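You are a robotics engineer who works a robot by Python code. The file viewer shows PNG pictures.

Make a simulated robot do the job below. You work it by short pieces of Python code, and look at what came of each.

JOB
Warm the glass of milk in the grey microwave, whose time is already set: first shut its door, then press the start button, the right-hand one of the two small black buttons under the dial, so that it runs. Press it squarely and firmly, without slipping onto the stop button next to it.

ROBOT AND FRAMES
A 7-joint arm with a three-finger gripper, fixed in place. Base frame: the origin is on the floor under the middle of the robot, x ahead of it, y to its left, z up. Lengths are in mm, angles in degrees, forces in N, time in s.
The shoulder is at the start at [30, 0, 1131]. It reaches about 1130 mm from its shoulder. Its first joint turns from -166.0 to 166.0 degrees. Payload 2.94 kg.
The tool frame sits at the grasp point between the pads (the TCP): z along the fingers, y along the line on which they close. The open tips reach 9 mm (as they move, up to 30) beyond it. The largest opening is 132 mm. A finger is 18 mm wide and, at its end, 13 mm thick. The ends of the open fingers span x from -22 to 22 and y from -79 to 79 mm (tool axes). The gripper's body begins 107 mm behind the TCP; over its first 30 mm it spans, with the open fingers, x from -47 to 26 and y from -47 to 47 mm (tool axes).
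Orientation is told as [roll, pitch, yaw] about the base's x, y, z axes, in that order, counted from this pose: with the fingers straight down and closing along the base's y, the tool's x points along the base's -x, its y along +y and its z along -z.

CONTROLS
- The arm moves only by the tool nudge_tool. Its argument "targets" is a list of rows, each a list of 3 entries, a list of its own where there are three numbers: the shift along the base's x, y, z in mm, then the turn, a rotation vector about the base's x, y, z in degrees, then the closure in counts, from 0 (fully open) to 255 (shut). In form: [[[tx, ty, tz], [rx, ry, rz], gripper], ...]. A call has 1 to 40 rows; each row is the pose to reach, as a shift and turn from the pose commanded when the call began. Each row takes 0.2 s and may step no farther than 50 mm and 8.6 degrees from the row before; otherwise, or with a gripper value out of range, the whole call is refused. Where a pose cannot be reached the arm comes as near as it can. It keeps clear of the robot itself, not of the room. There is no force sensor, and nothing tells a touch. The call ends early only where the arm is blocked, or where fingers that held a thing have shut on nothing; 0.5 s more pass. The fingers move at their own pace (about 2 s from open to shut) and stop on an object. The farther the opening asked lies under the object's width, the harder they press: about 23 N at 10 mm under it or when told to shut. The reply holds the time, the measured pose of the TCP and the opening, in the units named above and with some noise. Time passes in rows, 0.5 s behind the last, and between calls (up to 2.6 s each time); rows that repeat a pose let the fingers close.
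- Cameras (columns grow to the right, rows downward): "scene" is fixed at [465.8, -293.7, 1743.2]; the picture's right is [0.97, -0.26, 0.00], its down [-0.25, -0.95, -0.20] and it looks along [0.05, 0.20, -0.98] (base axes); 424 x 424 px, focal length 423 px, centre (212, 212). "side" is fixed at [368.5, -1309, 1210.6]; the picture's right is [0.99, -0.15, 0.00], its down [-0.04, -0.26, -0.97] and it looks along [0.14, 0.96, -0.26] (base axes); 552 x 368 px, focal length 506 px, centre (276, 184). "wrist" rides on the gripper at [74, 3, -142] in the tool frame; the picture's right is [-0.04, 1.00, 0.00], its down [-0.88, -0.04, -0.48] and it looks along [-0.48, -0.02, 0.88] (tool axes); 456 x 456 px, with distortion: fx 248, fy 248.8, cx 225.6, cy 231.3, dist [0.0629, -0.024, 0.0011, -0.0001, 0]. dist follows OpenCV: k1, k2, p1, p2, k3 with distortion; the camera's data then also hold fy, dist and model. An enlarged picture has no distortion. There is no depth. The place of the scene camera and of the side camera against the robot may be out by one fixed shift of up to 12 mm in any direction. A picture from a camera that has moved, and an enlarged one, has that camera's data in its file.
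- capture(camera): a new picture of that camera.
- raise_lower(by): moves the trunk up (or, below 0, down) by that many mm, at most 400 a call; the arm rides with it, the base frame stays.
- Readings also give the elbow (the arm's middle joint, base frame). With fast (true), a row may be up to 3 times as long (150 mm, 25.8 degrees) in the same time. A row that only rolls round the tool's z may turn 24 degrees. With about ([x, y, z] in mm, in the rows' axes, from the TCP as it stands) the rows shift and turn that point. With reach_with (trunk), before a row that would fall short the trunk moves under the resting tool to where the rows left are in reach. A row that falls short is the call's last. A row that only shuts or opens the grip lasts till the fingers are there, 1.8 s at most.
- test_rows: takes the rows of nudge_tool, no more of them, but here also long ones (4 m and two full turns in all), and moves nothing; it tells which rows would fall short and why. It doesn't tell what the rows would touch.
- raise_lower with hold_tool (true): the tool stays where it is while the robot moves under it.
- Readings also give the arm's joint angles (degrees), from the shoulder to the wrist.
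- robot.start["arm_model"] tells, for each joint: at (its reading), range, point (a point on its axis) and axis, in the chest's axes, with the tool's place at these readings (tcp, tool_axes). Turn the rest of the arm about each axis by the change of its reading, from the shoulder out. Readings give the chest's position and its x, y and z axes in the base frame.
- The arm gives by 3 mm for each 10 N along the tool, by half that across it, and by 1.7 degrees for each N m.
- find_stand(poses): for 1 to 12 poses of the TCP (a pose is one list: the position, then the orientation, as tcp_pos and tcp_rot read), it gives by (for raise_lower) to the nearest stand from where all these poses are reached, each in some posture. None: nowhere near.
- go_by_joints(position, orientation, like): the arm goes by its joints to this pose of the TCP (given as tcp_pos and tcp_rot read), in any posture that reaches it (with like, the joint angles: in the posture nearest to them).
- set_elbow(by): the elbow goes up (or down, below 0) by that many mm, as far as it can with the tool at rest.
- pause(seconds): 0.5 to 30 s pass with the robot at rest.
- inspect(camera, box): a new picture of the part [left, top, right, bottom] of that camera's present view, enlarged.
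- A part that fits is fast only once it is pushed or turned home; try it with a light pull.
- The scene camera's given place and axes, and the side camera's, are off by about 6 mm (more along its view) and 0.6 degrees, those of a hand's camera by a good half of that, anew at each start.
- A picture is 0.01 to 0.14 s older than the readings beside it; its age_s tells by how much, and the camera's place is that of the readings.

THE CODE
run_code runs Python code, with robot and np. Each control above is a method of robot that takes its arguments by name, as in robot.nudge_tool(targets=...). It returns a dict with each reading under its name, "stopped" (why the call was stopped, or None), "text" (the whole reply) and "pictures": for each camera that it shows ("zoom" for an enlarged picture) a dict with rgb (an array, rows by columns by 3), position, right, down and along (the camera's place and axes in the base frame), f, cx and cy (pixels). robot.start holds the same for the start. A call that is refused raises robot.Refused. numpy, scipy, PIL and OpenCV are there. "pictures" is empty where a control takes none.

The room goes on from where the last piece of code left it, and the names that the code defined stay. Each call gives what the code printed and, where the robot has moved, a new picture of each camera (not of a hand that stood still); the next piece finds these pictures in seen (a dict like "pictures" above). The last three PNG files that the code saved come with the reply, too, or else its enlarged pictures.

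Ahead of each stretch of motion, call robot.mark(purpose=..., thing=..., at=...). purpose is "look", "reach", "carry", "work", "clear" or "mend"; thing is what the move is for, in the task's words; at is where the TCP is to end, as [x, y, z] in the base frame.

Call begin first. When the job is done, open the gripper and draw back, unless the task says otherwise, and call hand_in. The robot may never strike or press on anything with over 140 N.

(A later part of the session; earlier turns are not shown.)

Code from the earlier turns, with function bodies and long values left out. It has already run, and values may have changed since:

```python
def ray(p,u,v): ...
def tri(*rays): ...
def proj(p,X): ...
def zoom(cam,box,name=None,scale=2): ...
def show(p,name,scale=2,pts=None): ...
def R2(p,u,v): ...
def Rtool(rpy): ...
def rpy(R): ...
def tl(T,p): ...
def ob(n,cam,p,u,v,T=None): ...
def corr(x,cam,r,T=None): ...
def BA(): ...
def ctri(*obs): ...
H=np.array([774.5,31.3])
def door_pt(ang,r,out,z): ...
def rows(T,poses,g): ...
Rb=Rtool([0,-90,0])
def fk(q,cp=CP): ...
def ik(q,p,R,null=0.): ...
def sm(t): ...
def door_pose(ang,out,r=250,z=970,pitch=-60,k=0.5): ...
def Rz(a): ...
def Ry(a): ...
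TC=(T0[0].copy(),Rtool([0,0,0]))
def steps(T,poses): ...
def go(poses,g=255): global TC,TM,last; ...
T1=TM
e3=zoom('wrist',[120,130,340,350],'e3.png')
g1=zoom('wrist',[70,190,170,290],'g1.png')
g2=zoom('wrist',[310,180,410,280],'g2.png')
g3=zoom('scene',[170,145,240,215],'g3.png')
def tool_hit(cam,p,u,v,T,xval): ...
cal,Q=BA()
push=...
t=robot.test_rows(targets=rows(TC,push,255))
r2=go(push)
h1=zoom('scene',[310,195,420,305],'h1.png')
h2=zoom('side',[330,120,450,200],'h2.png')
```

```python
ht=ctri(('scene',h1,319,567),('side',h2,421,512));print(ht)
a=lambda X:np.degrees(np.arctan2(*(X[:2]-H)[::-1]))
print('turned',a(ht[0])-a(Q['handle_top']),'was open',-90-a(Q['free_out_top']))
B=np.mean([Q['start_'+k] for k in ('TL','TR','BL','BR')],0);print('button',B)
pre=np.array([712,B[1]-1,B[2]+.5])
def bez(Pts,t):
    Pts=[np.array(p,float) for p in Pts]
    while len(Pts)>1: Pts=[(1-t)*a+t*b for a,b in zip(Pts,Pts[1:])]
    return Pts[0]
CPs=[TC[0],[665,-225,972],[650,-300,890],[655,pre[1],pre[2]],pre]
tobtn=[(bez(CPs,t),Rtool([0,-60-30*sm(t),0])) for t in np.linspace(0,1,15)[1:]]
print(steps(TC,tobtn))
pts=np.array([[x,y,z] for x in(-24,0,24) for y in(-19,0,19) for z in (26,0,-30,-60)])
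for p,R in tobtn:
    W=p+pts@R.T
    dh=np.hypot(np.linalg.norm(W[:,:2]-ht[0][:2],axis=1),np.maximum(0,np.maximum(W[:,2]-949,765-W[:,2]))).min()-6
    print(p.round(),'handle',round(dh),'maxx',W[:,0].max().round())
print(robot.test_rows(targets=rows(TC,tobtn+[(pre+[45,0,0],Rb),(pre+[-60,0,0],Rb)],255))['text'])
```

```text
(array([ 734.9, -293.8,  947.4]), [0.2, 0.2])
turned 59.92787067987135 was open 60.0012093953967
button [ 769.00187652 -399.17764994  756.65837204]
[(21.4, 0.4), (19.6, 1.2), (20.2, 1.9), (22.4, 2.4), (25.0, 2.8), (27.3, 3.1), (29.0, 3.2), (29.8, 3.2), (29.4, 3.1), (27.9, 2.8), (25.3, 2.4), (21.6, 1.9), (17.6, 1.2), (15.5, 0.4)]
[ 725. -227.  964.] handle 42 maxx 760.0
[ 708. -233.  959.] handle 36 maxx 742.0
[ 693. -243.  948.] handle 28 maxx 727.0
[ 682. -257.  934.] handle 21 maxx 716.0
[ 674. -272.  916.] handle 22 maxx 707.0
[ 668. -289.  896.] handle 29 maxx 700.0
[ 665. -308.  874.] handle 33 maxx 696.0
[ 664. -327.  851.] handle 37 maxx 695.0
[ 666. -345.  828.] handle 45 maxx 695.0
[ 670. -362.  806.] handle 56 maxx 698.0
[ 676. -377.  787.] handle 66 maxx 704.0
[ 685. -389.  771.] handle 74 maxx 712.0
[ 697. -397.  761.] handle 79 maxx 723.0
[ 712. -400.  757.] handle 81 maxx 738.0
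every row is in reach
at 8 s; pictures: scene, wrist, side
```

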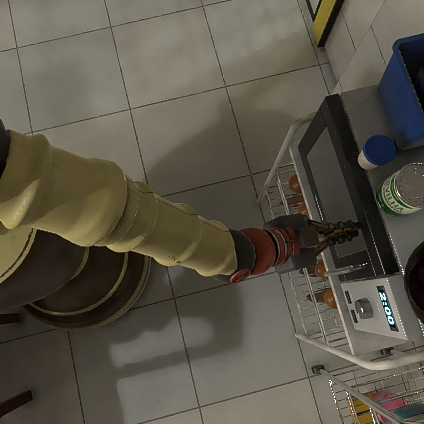

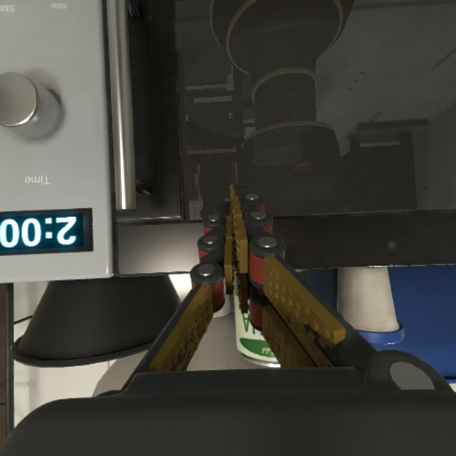

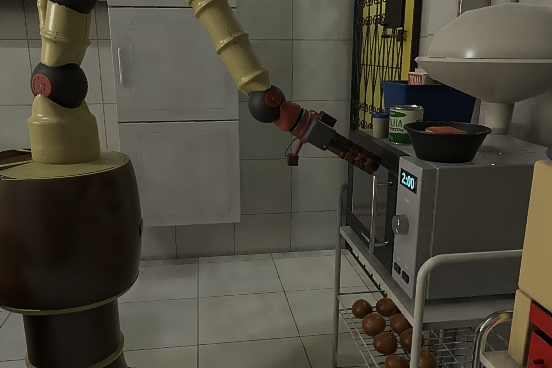

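```python
robot.mark(purpose='reach',thing='start button',at=pre.round().tolist())
r3=go(tobtn);T3=TM
i1=zoom('scene',[310,275,380,345],'i1.png')
i2=zoom('side',[355,245,430,295],'i2.png')
i3=zoom('wrist',[170,140,330,300],'i3.png')
```

```text
time_s: 12.1
tcp_pos: [711.8, -400.2, 758.5]
tcp_rot: [53.6, -89.8, -53.6]
finger_gap: 0.0
joint angles: [44.3, 60.3, 45.6, 55.1, -45.8, -76.7, 13.5]
elbow: [314.8, -278.3, 1141.9]
joints allow a turn about the tool's z of: [160.0, -190.0]
trunk travel left (down, up): [-195.0, 345.0]
chest position: [4.8, -2.9, 1129.8]
chest axes: [[1.0, 0.0, -0.0047], [0.0, 1.0, 0.0028], [0.0047, -0.0028, 1.0]]
cmd [ 712.  -400.2  757.2] [  0. -90.   0.]
at 12 s; pictures: scene, wrist, side, i1.png, i2.png, i3.png
```

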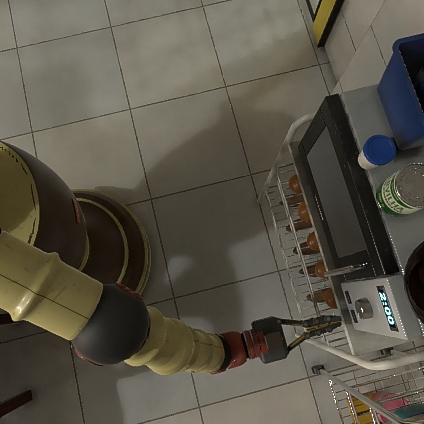

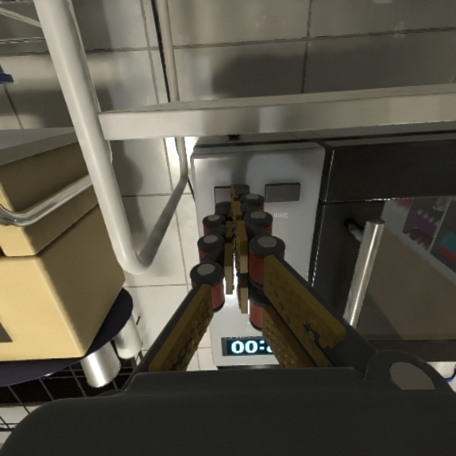

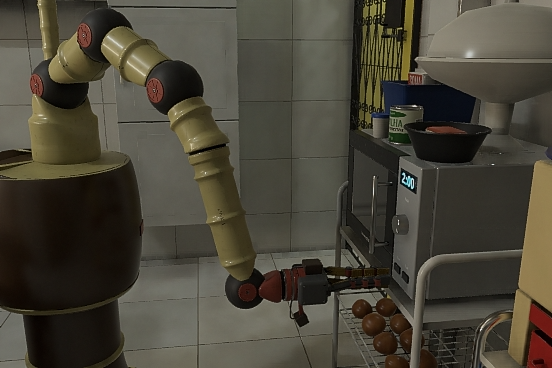

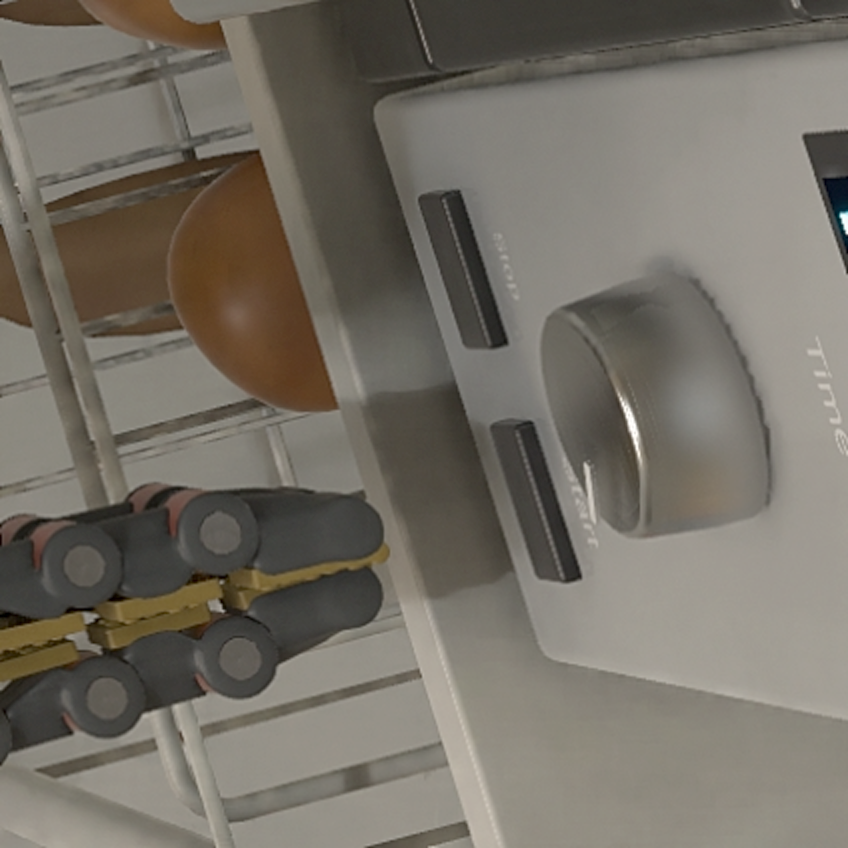

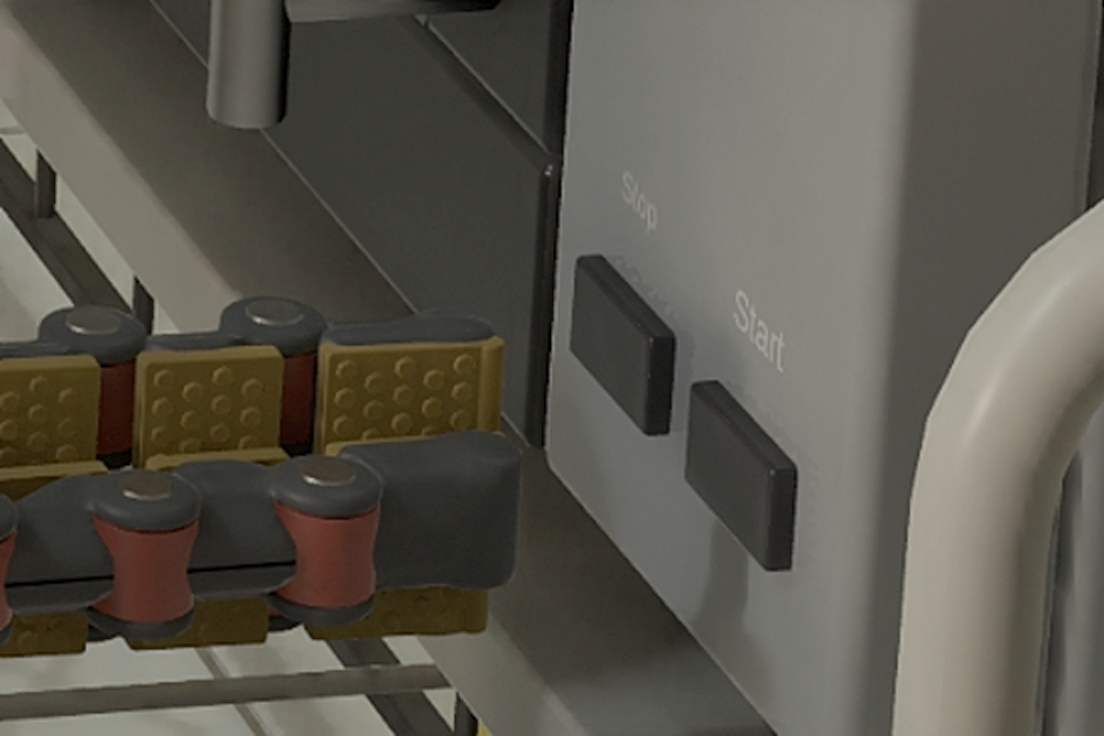

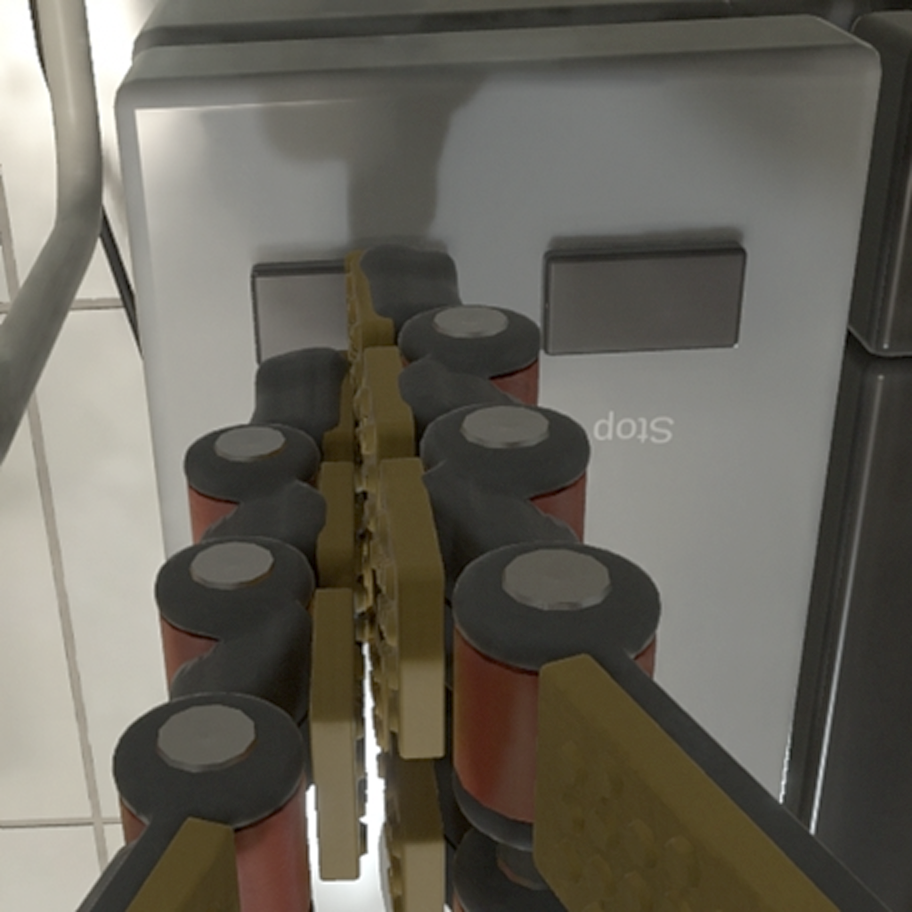

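```python
print('upper pad tip',ctri(('scene',i1,388,552),('side',i2,502,340)),'expected',tl(T3,[-22,1,26]).round(1))
print('thumb tip top',ctri(('scene',i1,382,594),('side',i2,520,450)),'expected',tl(T3,[-9,-7,26]).round(1))
print('pins',ctri(('scene',i1,219,533),('side',i2,272,313)),ctri(('scene',i1,241,658),('side',i2,327,470)))
def plane_hit(r,x): return (r[0]+r[1]*(x-r[0][0])/r[1][0]).round(1)
for n,u,v in [('start_BR',252,276),('stop_BR',547,256),('stop_BL',745,249),('stop_TL',739,347),('stop_TR',545,354)]:
    print(n,plane_hit(corr(cal,'wrist',R2(i3,u,v),T3),769),Q[n].round(1))
```

```text
upper pad tip (array([ 734.8, -399. ,  779.5]), [0.0, 0.0]) expected [ 737.8 -399.3  780.4]
thumb tip top (array([ 734.9, -407.3,  766.8]), [0.0, 0.0]) expected [ 737.8 -407.2  767.4]
pins (array([ 705.5, -387.9,  780.7]), [0.0, 0.0]) (array([ 705.8, -411.6,  768. ]), [0.1, 0.1])
start_BR [ 769.  -415.1  751.5] [ 769.  -414.   749.4]
stop_BR [ 769.  -372.   750.4] [ 769.3 -369.9  749.1]
stop_BL [ 769.  -343.2  750.6] [ 769.4 -340.8  749.2]
stop_TL [ 769.  -342.6  765.9] [ 768.9 -340.7  763.7]
stop_TR [ 769.  -371.8  765.7] [ 769.  -370.2  764. ]
at 12 s; pictures: none, as the robot has not moved
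```

```python
press=[(pre+[d,-0.3,-0.8],Rb) for d in (11,21,29,34,38,41,42.5)]
robot.mark(purpose='work',thing='start button',at=press[-1][0].round().tolist())
r4=go(press);T4=TM
j1=zoom('scene',[320,260,420,360],'j1.png')
j2=zoom('side',[355,245,430,295],'j2.png')
j3=zoom('side',[310,130,490,290],'j3.png')
```

```text
time_s: 13.9
tcp_pos: [746.6, -401.6, 758.6]
tcp_rot: [103.5, -89.8, -103.3]
finger_gap: 0.0
joint angles: [41.8, 63.9, 42.5, 51.2, -44.1, -73.7, 15.5]
elbow: [328.9, -271.3, 1126.2]
joints allow a turn about the tool's z of: [160.0, -190.0]
trunk travel left (down, up): [-195.0, 345.0]
chest position: [2.6, -2.8, 1130.4]
chest axes: [[1.0, -0.0003, -0.0021], [0.0003, 1.0, 0.0021], [0.0021, -0.0021, 1.0]]
cmd [ 754.5 -400.5  756.4] [  0. -90.   0.]
at 15 s; pictures: scene, wrist, side, j1.png, j2.png, j3.png
```

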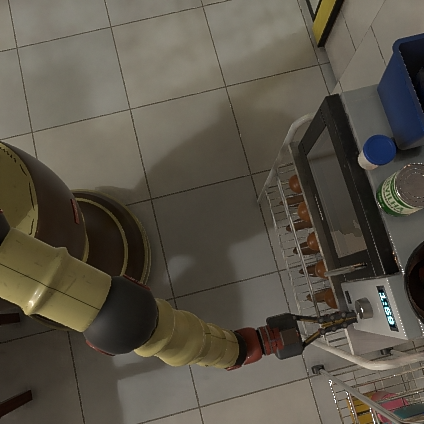

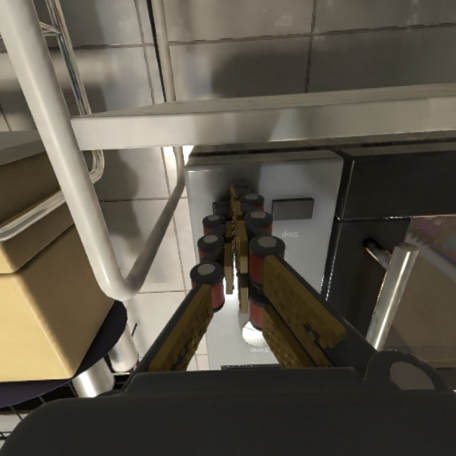

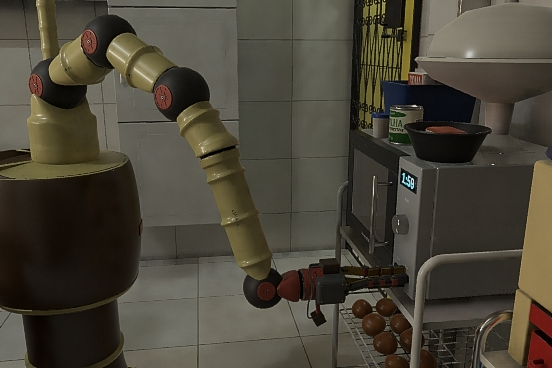

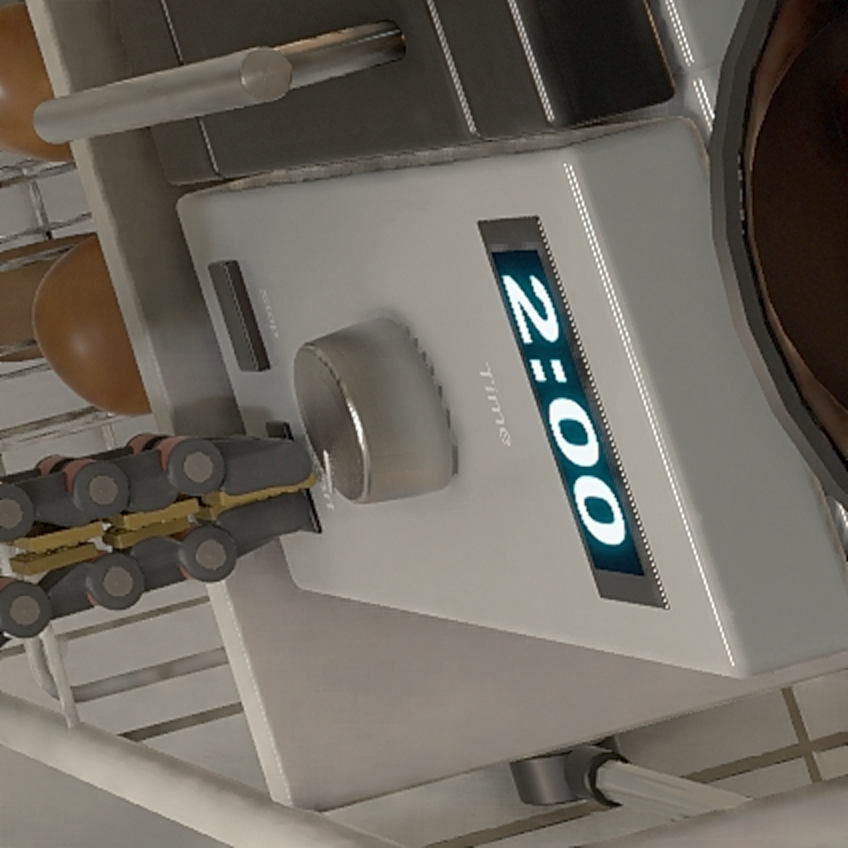

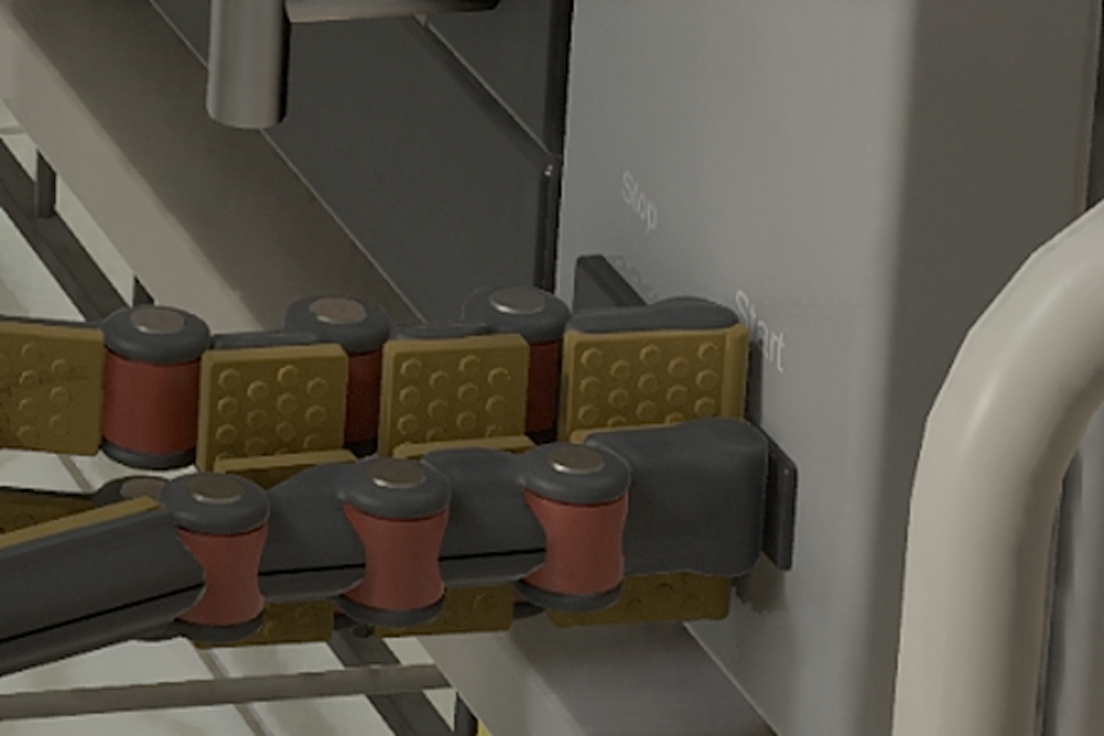

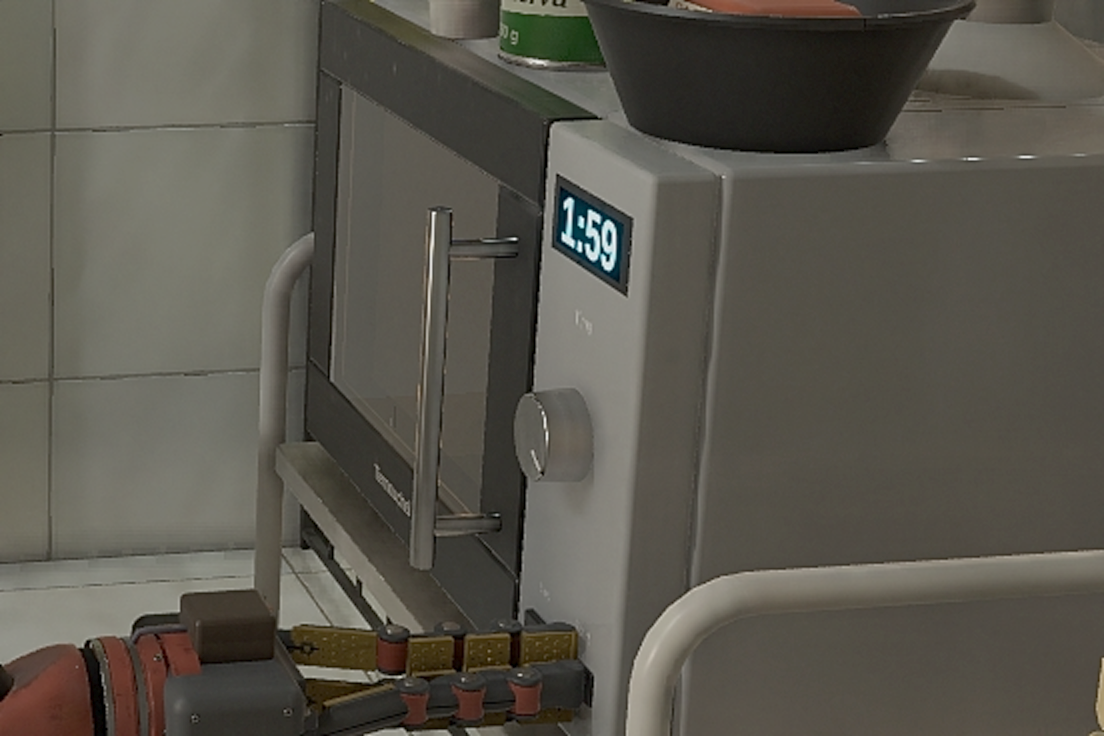

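```python
p0=TC[0].copy()
back=[(p0+[-d,0,z],Rb) for d,z in ((10,0),(26,0),(46,1),(66,4),(84,9),(100,15),(112,21),(121,26),(127,29),(130,30))]
g=[255,255,255]+[0]*7
t=robot.test_rows(targets=rows(TC,back,g));print(t['text'])
if 'would fall short' not in t:
    robot.mark(purpose='clear',thing='start button',at=back[-1][0].round().tolist())
    r5=go(back,g)
    k1=zoom('side',[310,130,490,290],'k1.png')
    k2=zoom('wrist',[250,120,456,326],'k2.png')
```

```text
every row is in reach
time_s: 20.2
tcp_pos: [624.7, -400.6, 788.8]
tcp_rot: [48.5, -89.7, -48.7]
finger_gap: 127.8
joint angles: [50.9, 50.3, 51.7, 65.4, -51.5, -82.1, 9.9]
elbow: [270.3, -294.8, 1186.2]
joints allow a turn about the tool's z of: [160.0, -190.0]
trunk travel left (down, up): [-195.0, 345.0]
chest position: [4.9, -4.7, 1130.3]
chest axes: [[1.0, 0.0, -0.004], [0.0, 1.0, 0.0029], [0.004, -0.0029, 1.0]]
cmd [ 624.5 -400.5  786.4] [  0. -90.   0.]
at 21 s; pictures: scene, wrist, side, k1.png, k2.png
```

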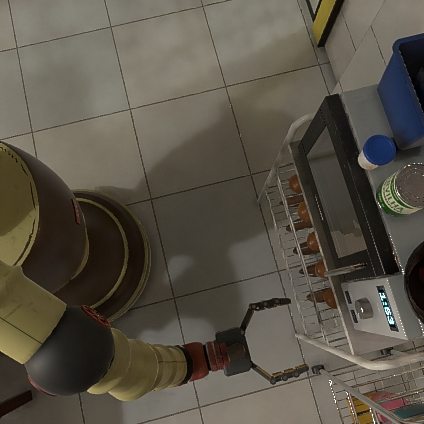

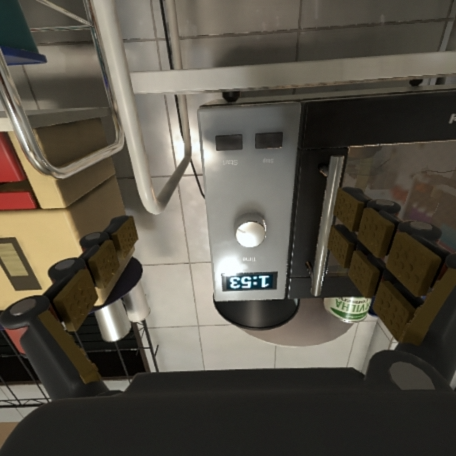

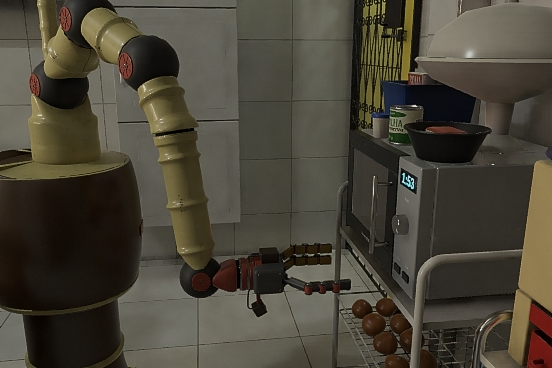

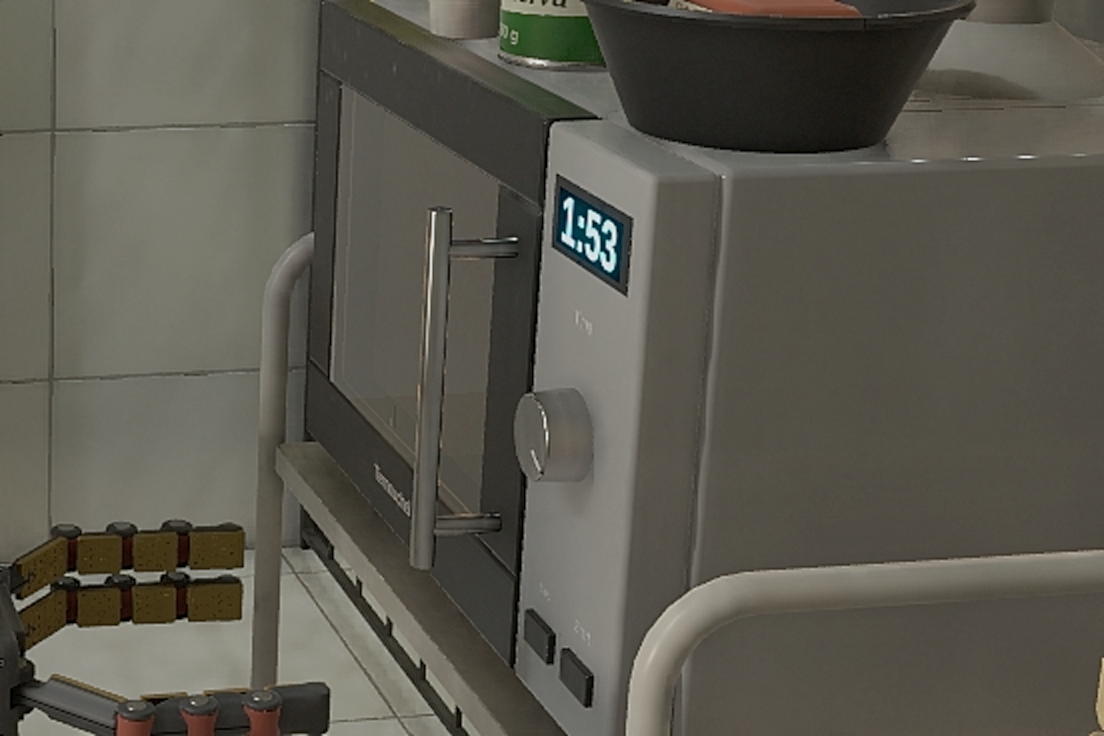

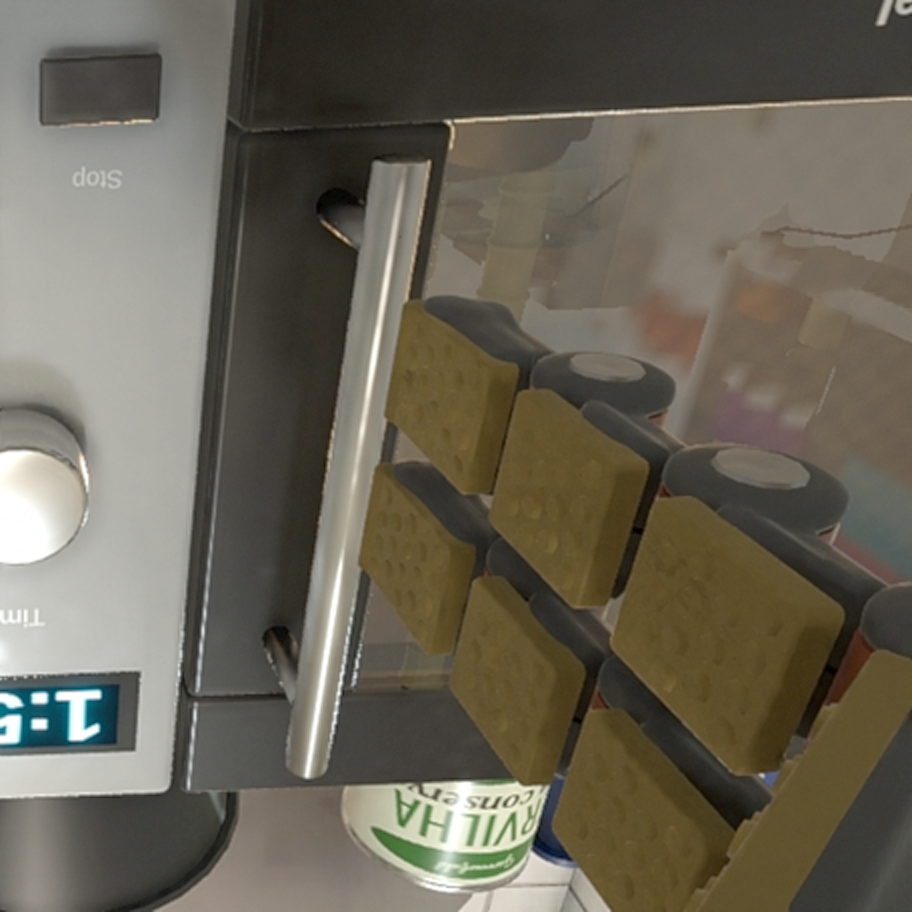

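Request:
hand_in()

```text
Handed in.
```

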